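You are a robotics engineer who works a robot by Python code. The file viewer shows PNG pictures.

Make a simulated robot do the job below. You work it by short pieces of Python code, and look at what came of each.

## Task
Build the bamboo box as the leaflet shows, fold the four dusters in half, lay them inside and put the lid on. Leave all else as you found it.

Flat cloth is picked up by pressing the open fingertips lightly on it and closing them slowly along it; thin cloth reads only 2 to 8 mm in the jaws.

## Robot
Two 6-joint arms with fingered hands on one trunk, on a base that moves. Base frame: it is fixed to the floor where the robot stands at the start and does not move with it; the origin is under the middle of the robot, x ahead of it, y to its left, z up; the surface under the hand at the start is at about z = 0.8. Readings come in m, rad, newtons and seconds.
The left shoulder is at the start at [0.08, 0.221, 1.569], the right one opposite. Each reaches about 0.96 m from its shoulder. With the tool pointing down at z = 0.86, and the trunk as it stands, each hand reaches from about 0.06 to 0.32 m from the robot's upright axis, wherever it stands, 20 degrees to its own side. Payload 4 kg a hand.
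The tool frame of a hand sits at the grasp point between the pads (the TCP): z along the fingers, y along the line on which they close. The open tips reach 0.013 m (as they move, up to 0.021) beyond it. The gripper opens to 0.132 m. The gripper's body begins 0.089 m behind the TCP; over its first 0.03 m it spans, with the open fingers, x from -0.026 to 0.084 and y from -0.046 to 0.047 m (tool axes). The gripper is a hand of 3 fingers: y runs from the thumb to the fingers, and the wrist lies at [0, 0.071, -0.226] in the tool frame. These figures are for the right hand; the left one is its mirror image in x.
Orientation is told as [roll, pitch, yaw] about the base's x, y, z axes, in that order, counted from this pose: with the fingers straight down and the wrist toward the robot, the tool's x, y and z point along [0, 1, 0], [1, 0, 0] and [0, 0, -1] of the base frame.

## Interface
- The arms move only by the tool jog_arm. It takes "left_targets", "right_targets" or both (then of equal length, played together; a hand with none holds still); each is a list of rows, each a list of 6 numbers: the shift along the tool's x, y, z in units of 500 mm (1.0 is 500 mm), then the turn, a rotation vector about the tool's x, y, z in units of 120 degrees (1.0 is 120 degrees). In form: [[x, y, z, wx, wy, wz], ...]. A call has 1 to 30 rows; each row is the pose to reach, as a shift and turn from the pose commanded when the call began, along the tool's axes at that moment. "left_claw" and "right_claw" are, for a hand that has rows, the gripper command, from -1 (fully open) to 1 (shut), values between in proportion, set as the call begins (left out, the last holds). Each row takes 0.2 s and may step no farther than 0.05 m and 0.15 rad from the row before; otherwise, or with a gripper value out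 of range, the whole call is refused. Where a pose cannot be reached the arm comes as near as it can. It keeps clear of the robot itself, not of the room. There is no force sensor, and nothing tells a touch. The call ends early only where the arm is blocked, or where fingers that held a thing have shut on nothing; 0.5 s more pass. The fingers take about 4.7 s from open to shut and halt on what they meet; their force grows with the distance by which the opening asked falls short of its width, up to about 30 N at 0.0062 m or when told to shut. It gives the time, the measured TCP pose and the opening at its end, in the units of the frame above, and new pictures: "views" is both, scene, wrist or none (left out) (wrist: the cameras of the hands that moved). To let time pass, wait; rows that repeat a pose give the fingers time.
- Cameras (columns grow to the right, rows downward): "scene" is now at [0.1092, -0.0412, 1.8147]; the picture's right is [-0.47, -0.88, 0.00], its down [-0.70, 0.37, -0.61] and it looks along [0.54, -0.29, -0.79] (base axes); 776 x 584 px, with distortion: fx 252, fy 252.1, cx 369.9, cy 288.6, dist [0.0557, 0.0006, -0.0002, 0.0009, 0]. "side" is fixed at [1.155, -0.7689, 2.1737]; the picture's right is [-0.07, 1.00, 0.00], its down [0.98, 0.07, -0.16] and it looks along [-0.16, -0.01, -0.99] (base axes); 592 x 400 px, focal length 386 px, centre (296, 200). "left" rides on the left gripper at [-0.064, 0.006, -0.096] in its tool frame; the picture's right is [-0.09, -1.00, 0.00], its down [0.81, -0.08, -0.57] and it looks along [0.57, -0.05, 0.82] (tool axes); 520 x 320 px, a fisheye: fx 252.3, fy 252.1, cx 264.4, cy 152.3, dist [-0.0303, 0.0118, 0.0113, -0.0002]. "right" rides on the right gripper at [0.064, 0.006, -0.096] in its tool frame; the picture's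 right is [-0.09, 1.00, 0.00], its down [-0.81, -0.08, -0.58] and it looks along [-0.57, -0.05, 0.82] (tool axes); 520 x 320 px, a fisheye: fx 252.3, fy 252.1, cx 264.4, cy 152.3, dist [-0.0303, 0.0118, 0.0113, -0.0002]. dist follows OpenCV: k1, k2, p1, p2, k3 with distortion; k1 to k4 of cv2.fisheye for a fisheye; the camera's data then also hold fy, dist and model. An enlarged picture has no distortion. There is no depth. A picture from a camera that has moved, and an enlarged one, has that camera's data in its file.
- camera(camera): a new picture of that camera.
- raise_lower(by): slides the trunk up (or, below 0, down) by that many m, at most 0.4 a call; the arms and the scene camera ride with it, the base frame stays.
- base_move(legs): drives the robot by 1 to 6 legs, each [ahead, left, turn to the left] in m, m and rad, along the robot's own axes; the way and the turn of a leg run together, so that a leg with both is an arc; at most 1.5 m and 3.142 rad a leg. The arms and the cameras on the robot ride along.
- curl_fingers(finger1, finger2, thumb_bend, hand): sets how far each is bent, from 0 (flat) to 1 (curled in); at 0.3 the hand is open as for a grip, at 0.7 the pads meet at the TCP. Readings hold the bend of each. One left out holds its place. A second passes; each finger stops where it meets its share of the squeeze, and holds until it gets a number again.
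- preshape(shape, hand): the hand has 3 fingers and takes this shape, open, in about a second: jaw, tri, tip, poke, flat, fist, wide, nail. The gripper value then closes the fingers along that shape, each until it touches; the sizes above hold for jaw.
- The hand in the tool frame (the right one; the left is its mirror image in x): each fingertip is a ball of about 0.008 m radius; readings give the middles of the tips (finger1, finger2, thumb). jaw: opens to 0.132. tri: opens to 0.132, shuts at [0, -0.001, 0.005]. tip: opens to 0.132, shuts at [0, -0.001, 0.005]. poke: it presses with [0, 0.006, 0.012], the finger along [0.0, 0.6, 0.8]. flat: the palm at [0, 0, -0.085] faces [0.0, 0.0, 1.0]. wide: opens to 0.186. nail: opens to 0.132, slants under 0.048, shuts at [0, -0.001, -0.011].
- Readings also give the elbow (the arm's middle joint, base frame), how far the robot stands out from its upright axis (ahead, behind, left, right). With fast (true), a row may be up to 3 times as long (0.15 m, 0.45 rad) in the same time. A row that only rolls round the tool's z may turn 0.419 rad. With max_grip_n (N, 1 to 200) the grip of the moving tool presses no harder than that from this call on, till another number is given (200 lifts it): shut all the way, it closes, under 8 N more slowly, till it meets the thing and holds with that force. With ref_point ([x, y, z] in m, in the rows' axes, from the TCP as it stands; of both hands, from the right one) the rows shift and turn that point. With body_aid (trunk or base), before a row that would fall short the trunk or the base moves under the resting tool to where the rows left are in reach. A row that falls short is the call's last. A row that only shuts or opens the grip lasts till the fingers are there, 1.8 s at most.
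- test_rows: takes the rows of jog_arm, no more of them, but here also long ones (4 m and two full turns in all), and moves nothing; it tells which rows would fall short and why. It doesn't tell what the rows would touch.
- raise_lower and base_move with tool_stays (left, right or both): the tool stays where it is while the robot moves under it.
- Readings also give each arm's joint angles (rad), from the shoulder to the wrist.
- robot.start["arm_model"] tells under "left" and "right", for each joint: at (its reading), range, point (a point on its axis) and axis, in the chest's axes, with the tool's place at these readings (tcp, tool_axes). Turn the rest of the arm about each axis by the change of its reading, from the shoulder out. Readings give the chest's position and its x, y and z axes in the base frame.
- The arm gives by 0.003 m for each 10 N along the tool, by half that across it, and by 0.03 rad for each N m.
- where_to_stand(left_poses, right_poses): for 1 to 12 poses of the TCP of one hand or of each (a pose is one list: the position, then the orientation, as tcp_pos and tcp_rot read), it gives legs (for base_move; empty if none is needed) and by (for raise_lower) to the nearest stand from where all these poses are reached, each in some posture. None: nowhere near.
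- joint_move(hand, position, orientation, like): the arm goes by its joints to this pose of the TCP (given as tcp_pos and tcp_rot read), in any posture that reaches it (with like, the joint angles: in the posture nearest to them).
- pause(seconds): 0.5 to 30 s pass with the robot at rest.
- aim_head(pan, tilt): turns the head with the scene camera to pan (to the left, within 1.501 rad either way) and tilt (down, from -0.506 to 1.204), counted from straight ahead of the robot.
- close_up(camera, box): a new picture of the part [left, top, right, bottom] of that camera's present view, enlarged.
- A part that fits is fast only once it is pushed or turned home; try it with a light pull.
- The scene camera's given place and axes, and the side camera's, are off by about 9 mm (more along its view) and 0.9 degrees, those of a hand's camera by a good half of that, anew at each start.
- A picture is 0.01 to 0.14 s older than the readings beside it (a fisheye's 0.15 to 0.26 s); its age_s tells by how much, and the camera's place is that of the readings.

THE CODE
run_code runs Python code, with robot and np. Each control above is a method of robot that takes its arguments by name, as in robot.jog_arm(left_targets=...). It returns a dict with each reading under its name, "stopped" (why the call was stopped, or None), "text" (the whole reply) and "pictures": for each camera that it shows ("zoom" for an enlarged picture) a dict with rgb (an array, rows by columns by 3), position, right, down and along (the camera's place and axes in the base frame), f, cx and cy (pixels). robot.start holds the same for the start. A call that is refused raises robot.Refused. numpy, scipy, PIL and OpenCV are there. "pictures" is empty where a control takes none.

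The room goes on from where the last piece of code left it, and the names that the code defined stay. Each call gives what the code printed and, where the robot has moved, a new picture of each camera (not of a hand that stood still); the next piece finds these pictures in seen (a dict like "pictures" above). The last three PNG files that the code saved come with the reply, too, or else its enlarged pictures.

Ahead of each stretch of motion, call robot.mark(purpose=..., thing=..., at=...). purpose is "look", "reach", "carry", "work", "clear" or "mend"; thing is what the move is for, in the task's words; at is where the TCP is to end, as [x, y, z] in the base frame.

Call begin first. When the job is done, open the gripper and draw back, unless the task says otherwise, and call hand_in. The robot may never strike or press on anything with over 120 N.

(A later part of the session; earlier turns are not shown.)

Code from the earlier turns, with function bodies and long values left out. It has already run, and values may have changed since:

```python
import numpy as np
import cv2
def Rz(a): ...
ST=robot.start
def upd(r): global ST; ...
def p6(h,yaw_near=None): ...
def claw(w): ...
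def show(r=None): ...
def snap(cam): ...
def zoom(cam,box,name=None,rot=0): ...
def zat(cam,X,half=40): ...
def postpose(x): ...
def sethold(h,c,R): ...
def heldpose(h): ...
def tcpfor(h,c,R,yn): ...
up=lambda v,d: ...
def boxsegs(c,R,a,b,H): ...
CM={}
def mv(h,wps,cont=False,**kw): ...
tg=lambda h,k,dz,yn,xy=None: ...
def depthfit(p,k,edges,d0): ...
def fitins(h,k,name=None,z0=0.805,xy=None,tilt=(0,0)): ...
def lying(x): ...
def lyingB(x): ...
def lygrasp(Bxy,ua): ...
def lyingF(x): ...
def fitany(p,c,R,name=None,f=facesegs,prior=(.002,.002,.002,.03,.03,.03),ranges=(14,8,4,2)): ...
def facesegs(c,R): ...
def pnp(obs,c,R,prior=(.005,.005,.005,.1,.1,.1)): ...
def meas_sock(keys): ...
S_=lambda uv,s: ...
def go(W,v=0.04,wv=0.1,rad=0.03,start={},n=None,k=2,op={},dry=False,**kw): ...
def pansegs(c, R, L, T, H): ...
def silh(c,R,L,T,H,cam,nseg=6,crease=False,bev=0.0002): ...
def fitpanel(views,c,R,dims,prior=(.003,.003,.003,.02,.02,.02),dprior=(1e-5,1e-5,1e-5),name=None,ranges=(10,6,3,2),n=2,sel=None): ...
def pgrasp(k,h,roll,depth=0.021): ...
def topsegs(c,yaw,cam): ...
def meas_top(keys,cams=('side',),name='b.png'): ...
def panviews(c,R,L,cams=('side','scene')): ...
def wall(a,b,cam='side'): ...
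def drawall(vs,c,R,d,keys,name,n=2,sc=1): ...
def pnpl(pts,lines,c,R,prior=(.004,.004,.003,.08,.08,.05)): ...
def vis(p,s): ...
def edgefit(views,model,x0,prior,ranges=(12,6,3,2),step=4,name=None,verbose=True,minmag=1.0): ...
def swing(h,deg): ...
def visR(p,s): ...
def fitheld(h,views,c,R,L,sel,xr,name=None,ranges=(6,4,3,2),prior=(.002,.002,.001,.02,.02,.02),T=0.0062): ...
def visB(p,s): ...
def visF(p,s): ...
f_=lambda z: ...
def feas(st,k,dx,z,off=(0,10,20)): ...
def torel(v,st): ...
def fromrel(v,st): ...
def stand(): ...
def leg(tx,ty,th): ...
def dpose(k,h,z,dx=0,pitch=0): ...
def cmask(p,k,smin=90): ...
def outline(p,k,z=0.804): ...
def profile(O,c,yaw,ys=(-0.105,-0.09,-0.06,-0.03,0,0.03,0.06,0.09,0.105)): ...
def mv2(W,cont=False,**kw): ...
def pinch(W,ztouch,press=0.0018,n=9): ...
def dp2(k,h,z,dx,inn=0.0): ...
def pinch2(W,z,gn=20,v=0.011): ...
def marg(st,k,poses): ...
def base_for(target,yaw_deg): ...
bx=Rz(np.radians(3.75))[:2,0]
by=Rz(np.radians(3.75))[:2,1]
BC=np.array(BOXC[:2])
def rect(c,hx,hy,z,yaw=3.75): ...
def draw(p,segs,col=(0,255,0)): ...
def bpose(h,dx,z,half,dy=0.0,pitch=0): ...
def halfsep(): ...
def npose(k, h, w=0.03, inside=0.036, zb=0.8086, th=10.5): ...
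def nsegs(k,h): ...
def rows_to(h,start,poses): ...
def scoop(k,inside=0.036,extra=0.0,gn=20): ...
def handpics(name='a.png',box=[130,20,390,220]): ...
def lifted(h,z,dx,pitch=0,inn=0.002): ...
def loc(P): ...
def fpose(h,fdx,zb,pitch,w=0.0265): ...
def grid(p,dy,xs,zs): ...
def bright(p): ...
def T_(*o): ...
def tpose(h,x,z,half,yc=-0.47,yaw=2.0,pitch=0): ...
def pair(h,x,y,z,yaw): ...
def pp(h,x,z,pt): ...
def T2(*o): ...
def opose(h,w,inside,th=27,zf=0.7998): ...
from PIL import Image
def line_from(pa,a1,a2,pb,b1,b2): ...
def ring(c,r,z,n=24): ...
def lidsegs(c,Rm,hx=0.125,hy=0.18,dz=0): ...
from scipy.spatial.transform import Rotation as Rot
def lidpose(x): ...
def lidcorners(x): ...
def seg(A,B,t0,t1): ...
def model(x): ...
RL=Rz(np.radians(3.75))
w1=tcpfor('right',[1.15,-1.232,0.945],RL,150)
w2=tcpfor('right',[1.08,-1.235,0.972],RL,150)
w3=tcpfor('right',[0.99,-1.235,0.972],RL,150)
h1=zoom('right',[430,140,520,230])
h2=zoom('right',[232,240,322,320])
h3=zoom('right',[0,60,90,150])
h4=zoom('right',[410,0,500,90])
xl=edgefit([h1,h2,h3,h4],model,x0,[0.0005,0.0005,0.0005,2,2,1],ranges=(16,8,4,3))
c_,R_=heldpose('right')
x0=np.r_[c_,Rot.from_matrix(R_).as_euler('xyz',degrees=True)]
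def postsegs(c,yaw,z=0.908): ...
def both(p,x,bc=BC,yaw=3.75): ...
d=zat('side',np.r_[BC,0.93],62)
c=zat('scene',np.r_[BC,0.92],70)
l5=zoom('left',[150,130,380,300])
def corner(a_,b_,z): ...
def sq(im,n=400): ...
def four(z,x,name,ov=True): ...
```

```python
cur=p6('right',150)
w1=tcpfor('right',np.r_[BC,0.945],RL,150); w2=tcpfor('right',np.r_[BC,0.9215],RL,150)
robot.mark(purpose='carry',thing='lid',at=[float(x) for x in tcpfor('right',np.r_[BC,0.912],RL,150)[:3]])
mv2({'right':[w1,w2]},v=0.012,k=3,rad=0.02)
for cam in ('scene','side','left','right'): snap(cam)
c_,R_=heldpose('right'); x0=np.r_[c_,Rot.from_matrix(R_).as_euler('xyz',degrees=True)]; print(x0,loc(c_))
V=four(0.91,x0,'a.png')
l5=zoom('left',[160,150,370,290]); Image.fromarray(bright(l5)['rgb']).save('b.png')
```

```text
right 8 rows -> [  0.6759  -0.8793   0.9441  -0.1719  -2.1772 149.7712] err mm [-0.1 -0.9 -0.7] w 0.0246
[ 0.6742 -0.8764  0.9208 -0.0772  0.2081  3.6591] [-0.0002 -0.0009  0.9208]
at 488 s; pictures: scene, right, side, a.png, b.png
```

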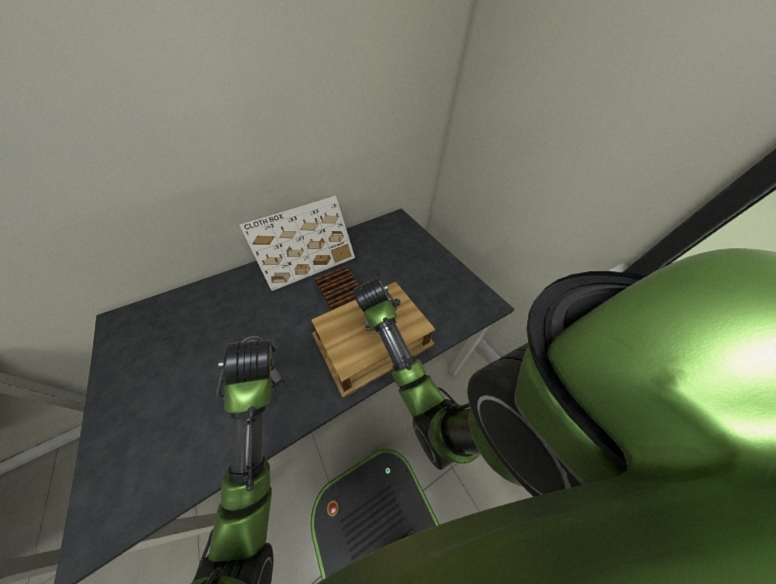

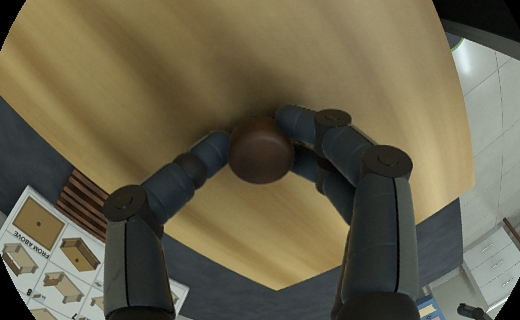

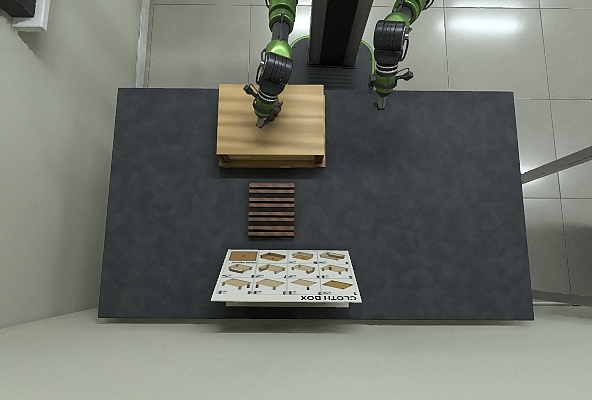

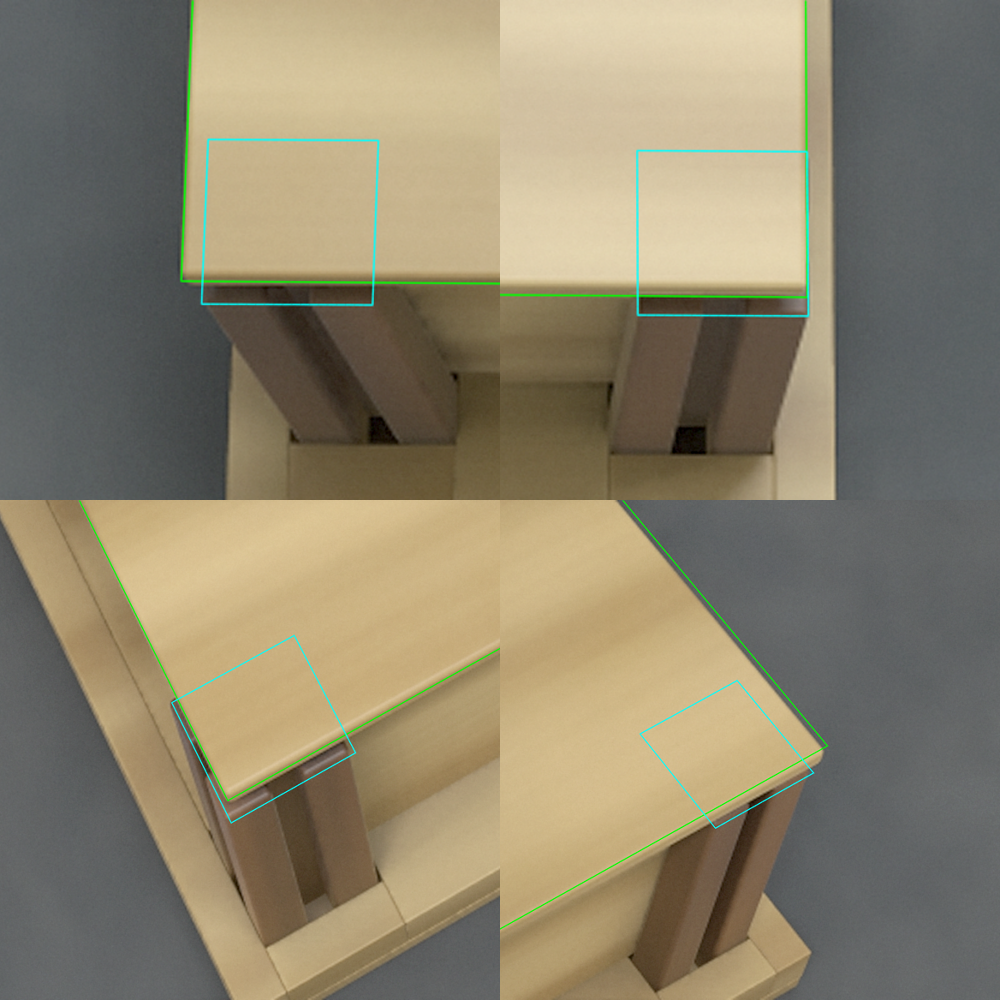

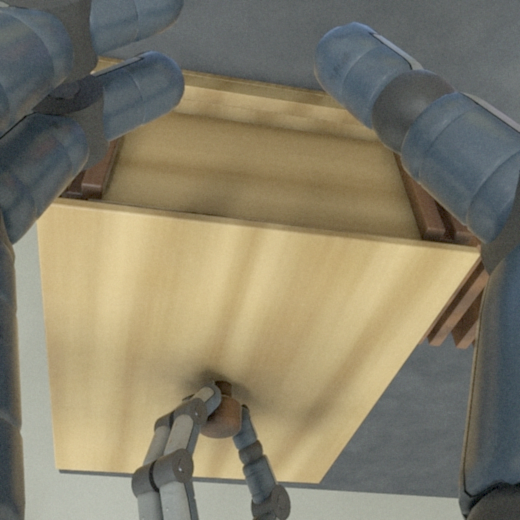

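```python
w=CM['right']+np.array([0.0002,0.0006,-0.0115,0,0,0])
robot.mark(purpose='work',thing='lid',at=[float(x) for x in w[:3]])
mv2({'right':[w]},v=0.004,k=2,cont=True)
for cam in ('scene','side','left','right'): snap(cam)
c_,R_=heldpose('right'); x0=np.r_[c_,Rot.from_matrix(R_).as_euler('xyz',degrees=True)]; print(x0,loc(c_))
xs=np.r_[BC,0.912,0,0,3.75]
V=four(0.91,xs,'a.png'); V=four(0.91,xs,'b.png',ov=False)
l5=zoom('left',[160,150,370,290]); Image.fromarray(draw(bright(l5),lidsegs(*lidpose(xs)))).save('c.png')
```

```text
right 5 rows -> [  0.6766  -0.8787   0.9361  -0.2292  -2.0054 149.7712] err mm [ 0.4 -0.9  2.8] w 0.0246
[ 0.675  -0.8758  0.9128 -0.1255  0.0335  3.6569] [ 0.0006 -0.0004  0.9128]
at 489 s; pictures: scene, right, side, a.png, b.png, c.png
```

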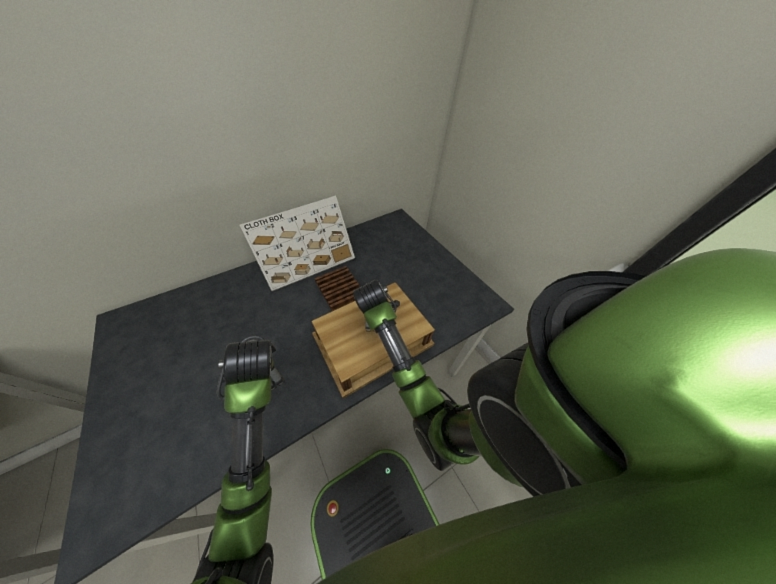

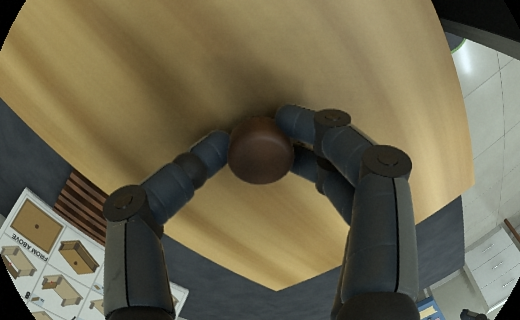

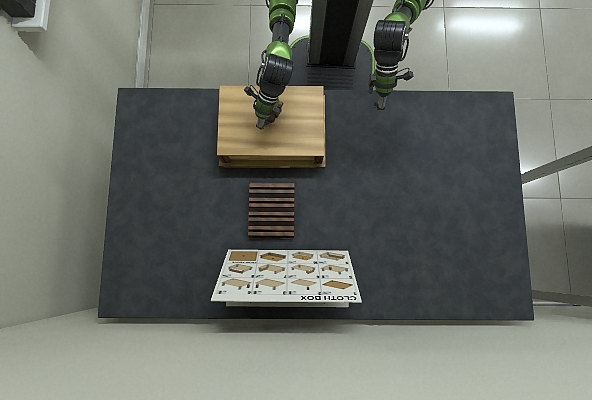

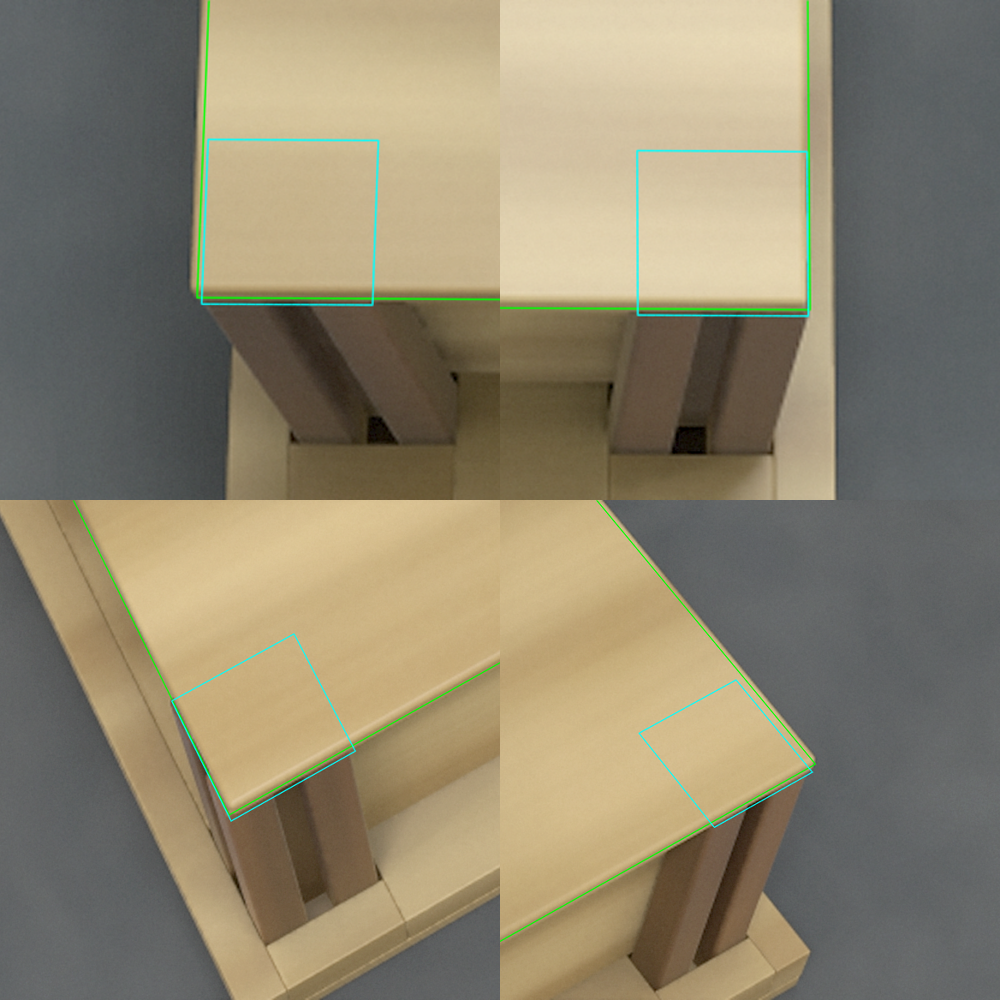

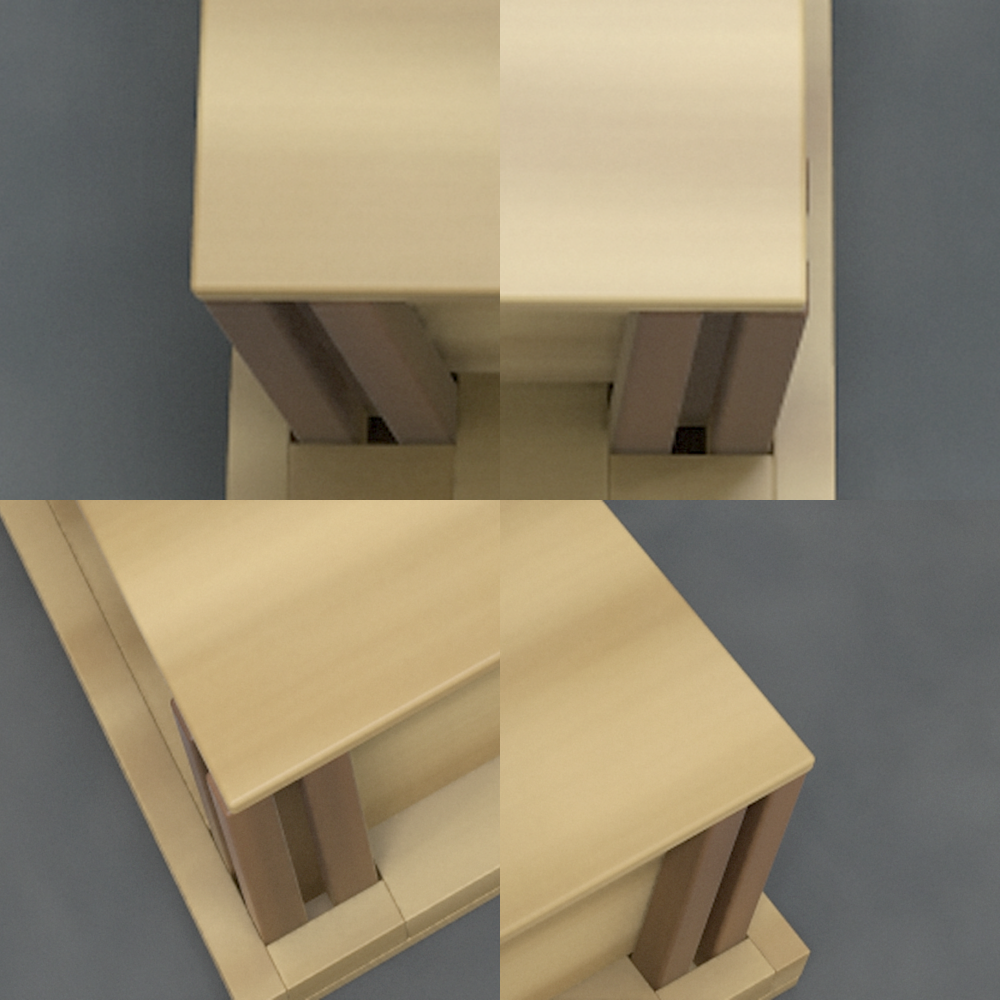

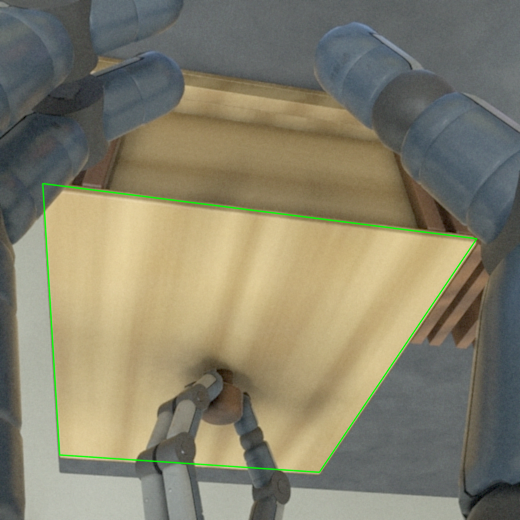

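```python
s0=CM['right'].copy()
end=np.r_[s0[0]-0.07,s0[1]-0.03,1.085,0,0,150]
robot.mark(purpose='clear',thing='lid',at=[float(x) for x in end[:3]])
r=upd(robot.jog_arm(right_targets=[[0,0,-0.0012/0.5,0,0,0]]*4,right_claw=claw(0.055)))
print(r['right_gripper_width'],p6('right',150))
assert r['right_gripper_width']>0.042
s1=p6('right',150)
mv2({'right':[up(s1,0.06),end]},v=0.02,k=3,rad=0.03,op={'right':0.10})
for cam in ('scene','side','left','right'): snap(cam)
xs=np.r_[BC,0.913,0,0,3.75]
V=four(0.91,xs,'a.png',ov=False)
c=zat('scene',np.r_[BC,0.88],70); Image.fromarray(c['rgb']).save('b.png')
d=zat('side',np.r_[BC,0.88],62); Image.fromarray(d['rgb']).save('c.png')
show()
```

```text
0.0548 [  0.6767  -0.8785   0.9342  -0.1719  -2.1772 149.7712]
right 12 rows -> [  0.6061  -0.9079   1.0847  -0.2865   0.     149.8285] err mm [-0.1 -0.1 -0.3] w 0.0994
t 493.6 stopped None
left [ 0.6119 -0.5409  1.013 ] [  -0.11    0.17 -170.51] w 0.0323 q [-0.442, -0.012, 0.0, 2.19, -0.367, -1.566, -2.672]
right [ 0.6061 -0.9079  1.0847] [ -0.29   0.   149.83] w 0.0994 q [0.075, 0.028, 0.0, 2.403, -0.3, -1.778, -2.827]
at 494 s; pictures: scene, right, side, a.png, b.png, c.png
```

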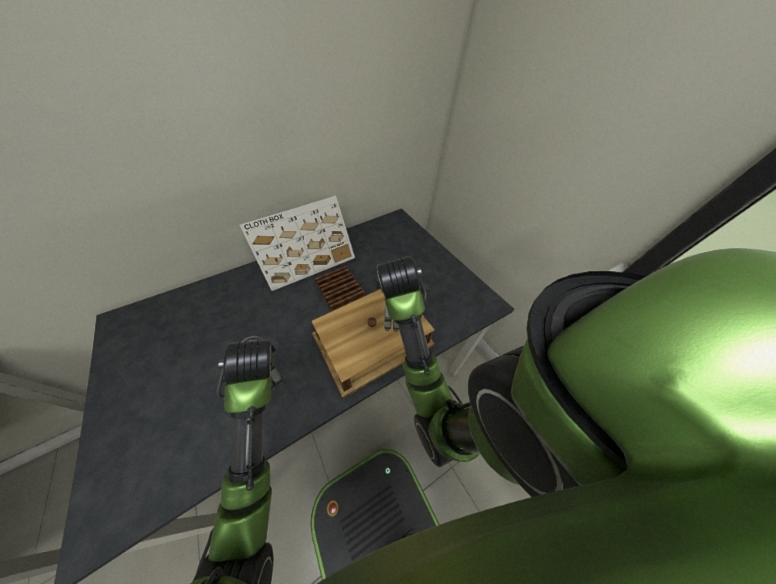

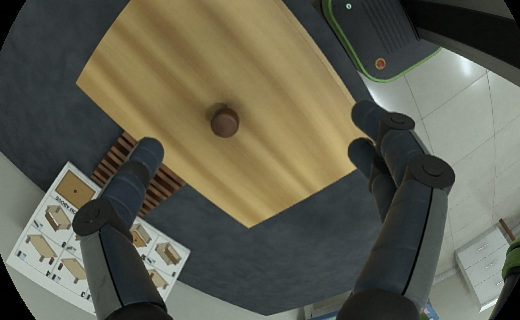

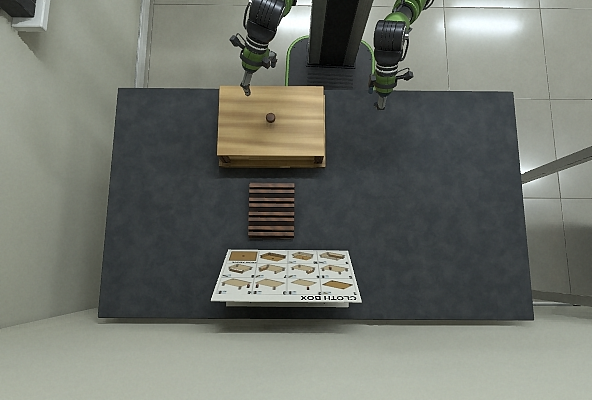

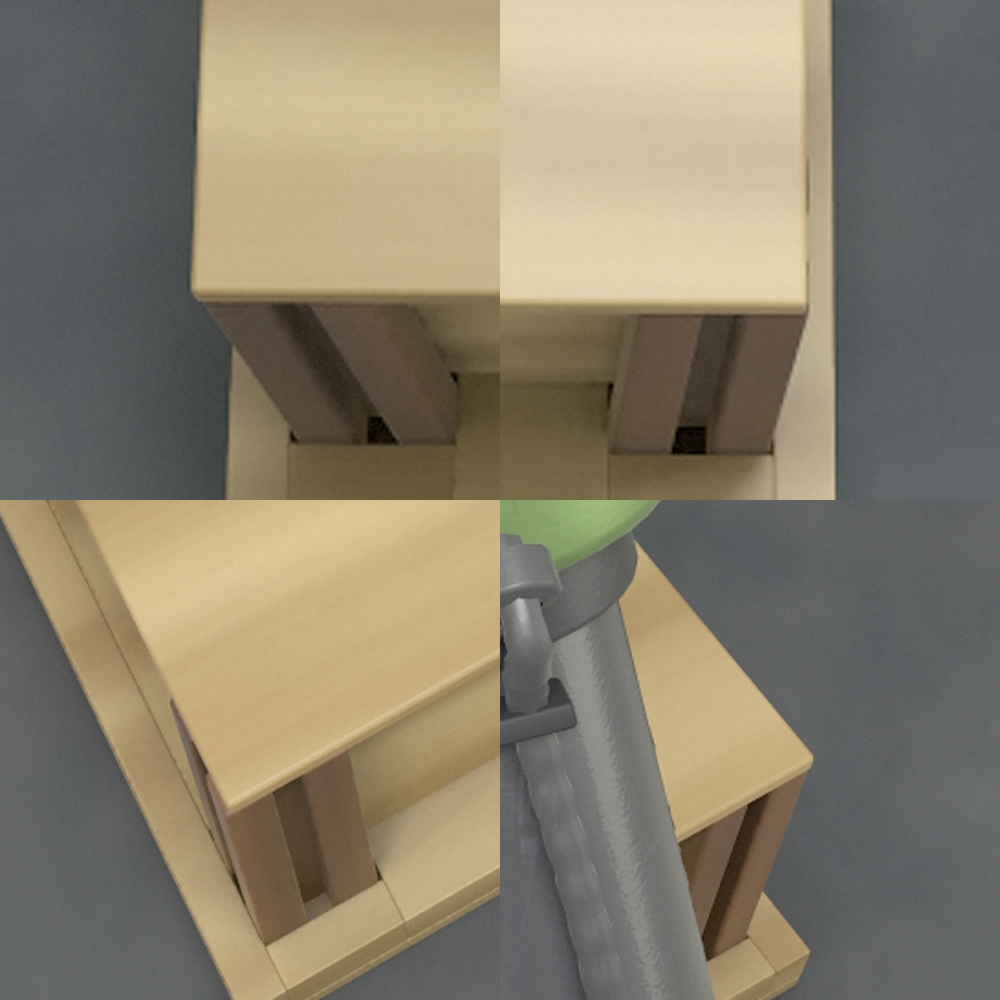

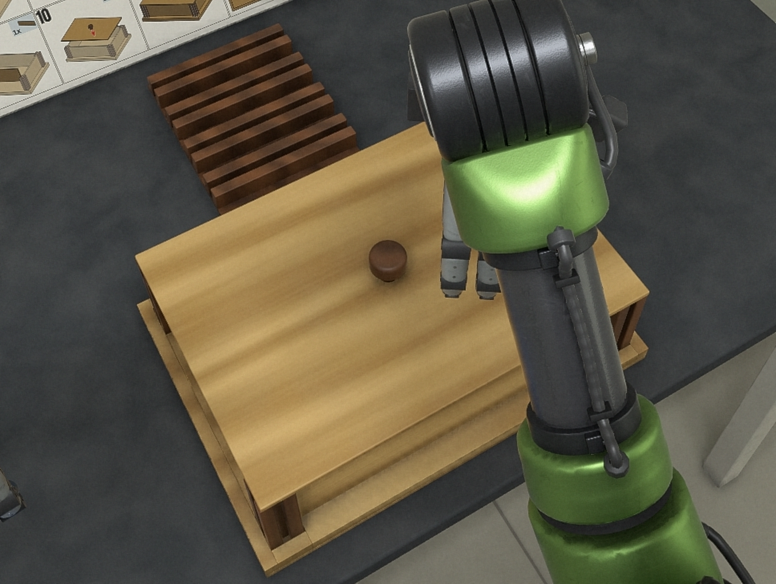

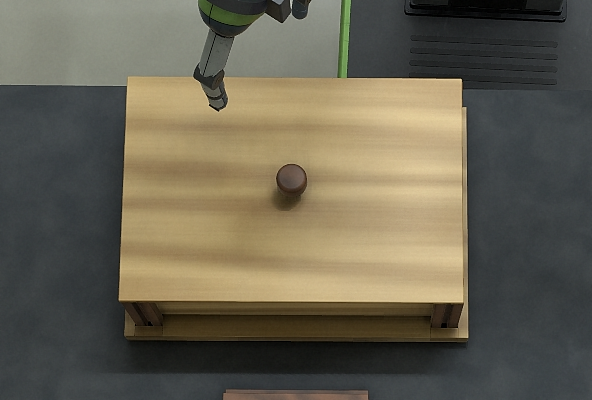

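```python
K=lidcorners(xs)
hv=[zat('right',K[k],30) for k in ('BL','BR')]; hv.append(zat('right',(K['FL']+K['FR'])/2,30))
lv=zoom('left',[160,150,370,290])
def model2(x):
    K=lidcorners(x)
    return [[seg(K['BL'],K['BR'],0.01,0.15),seg(K['BL'],K['FL'],0.01,0.2)],
            [seg(K['BR'],K['BL'],0.01,0.12),seg(K['BR'],K['FR'],0.01,0.15)],
            [seg(K['FL'],K['FR'],0.44,0.58)],
            [seg(K['FL'],K['BL'],0.05,0.95),seg(K['FR'],K['BR'],0.05,0.95),seg(K['FL'],K['FR'],0.05,0.65)],
            [seg(K['FL'],K['BL'],0.3,0.95),seg(K['BL'],K['BR'],0.05,0.7)],
            [seg(K['FR'],K['BR'],0.05,0.3),seg(K['FR'],K['BR'],0.7,0.95),seg(K['BL'],K['BR'],0.5,0.95)]]
xf=edgefit(hv+[d,c,lv],model2,xs,[0.003,0.003,0.004,1,1,1],ranges=(8,4,3)); print(xf.round(4),loc(xf[:3]))
print({k:round(float(v[2]),4) for k,v in lidcorners(xf).items()})
Image.fromarray(bright(lv)['rgb']).save('a.png')
```

```text
edgefit n 126 med |r| px 0.54 inl 0.98
[ 0.6748 -0.8761  0.9133 -0.1869 -0.2177  4.1111] [ 0.0004 -0.0007  0.9133]
{'BL': 0.9132, 'BR': 0.9144, 'FR': 0.9135, 'FL': 0.9123}
at 494 s; pictures: a.png
```

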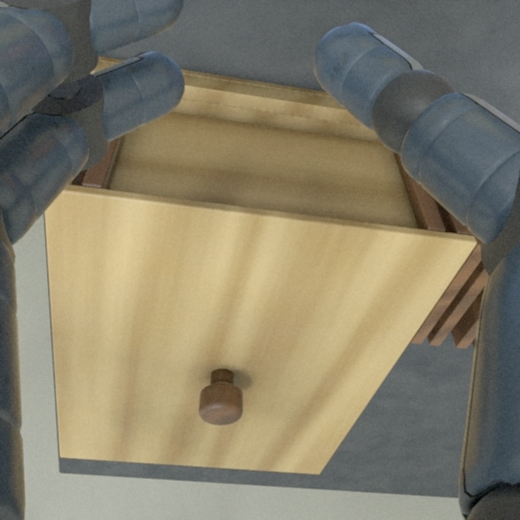

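Request:
hand_in()

```text
Handed in.
```

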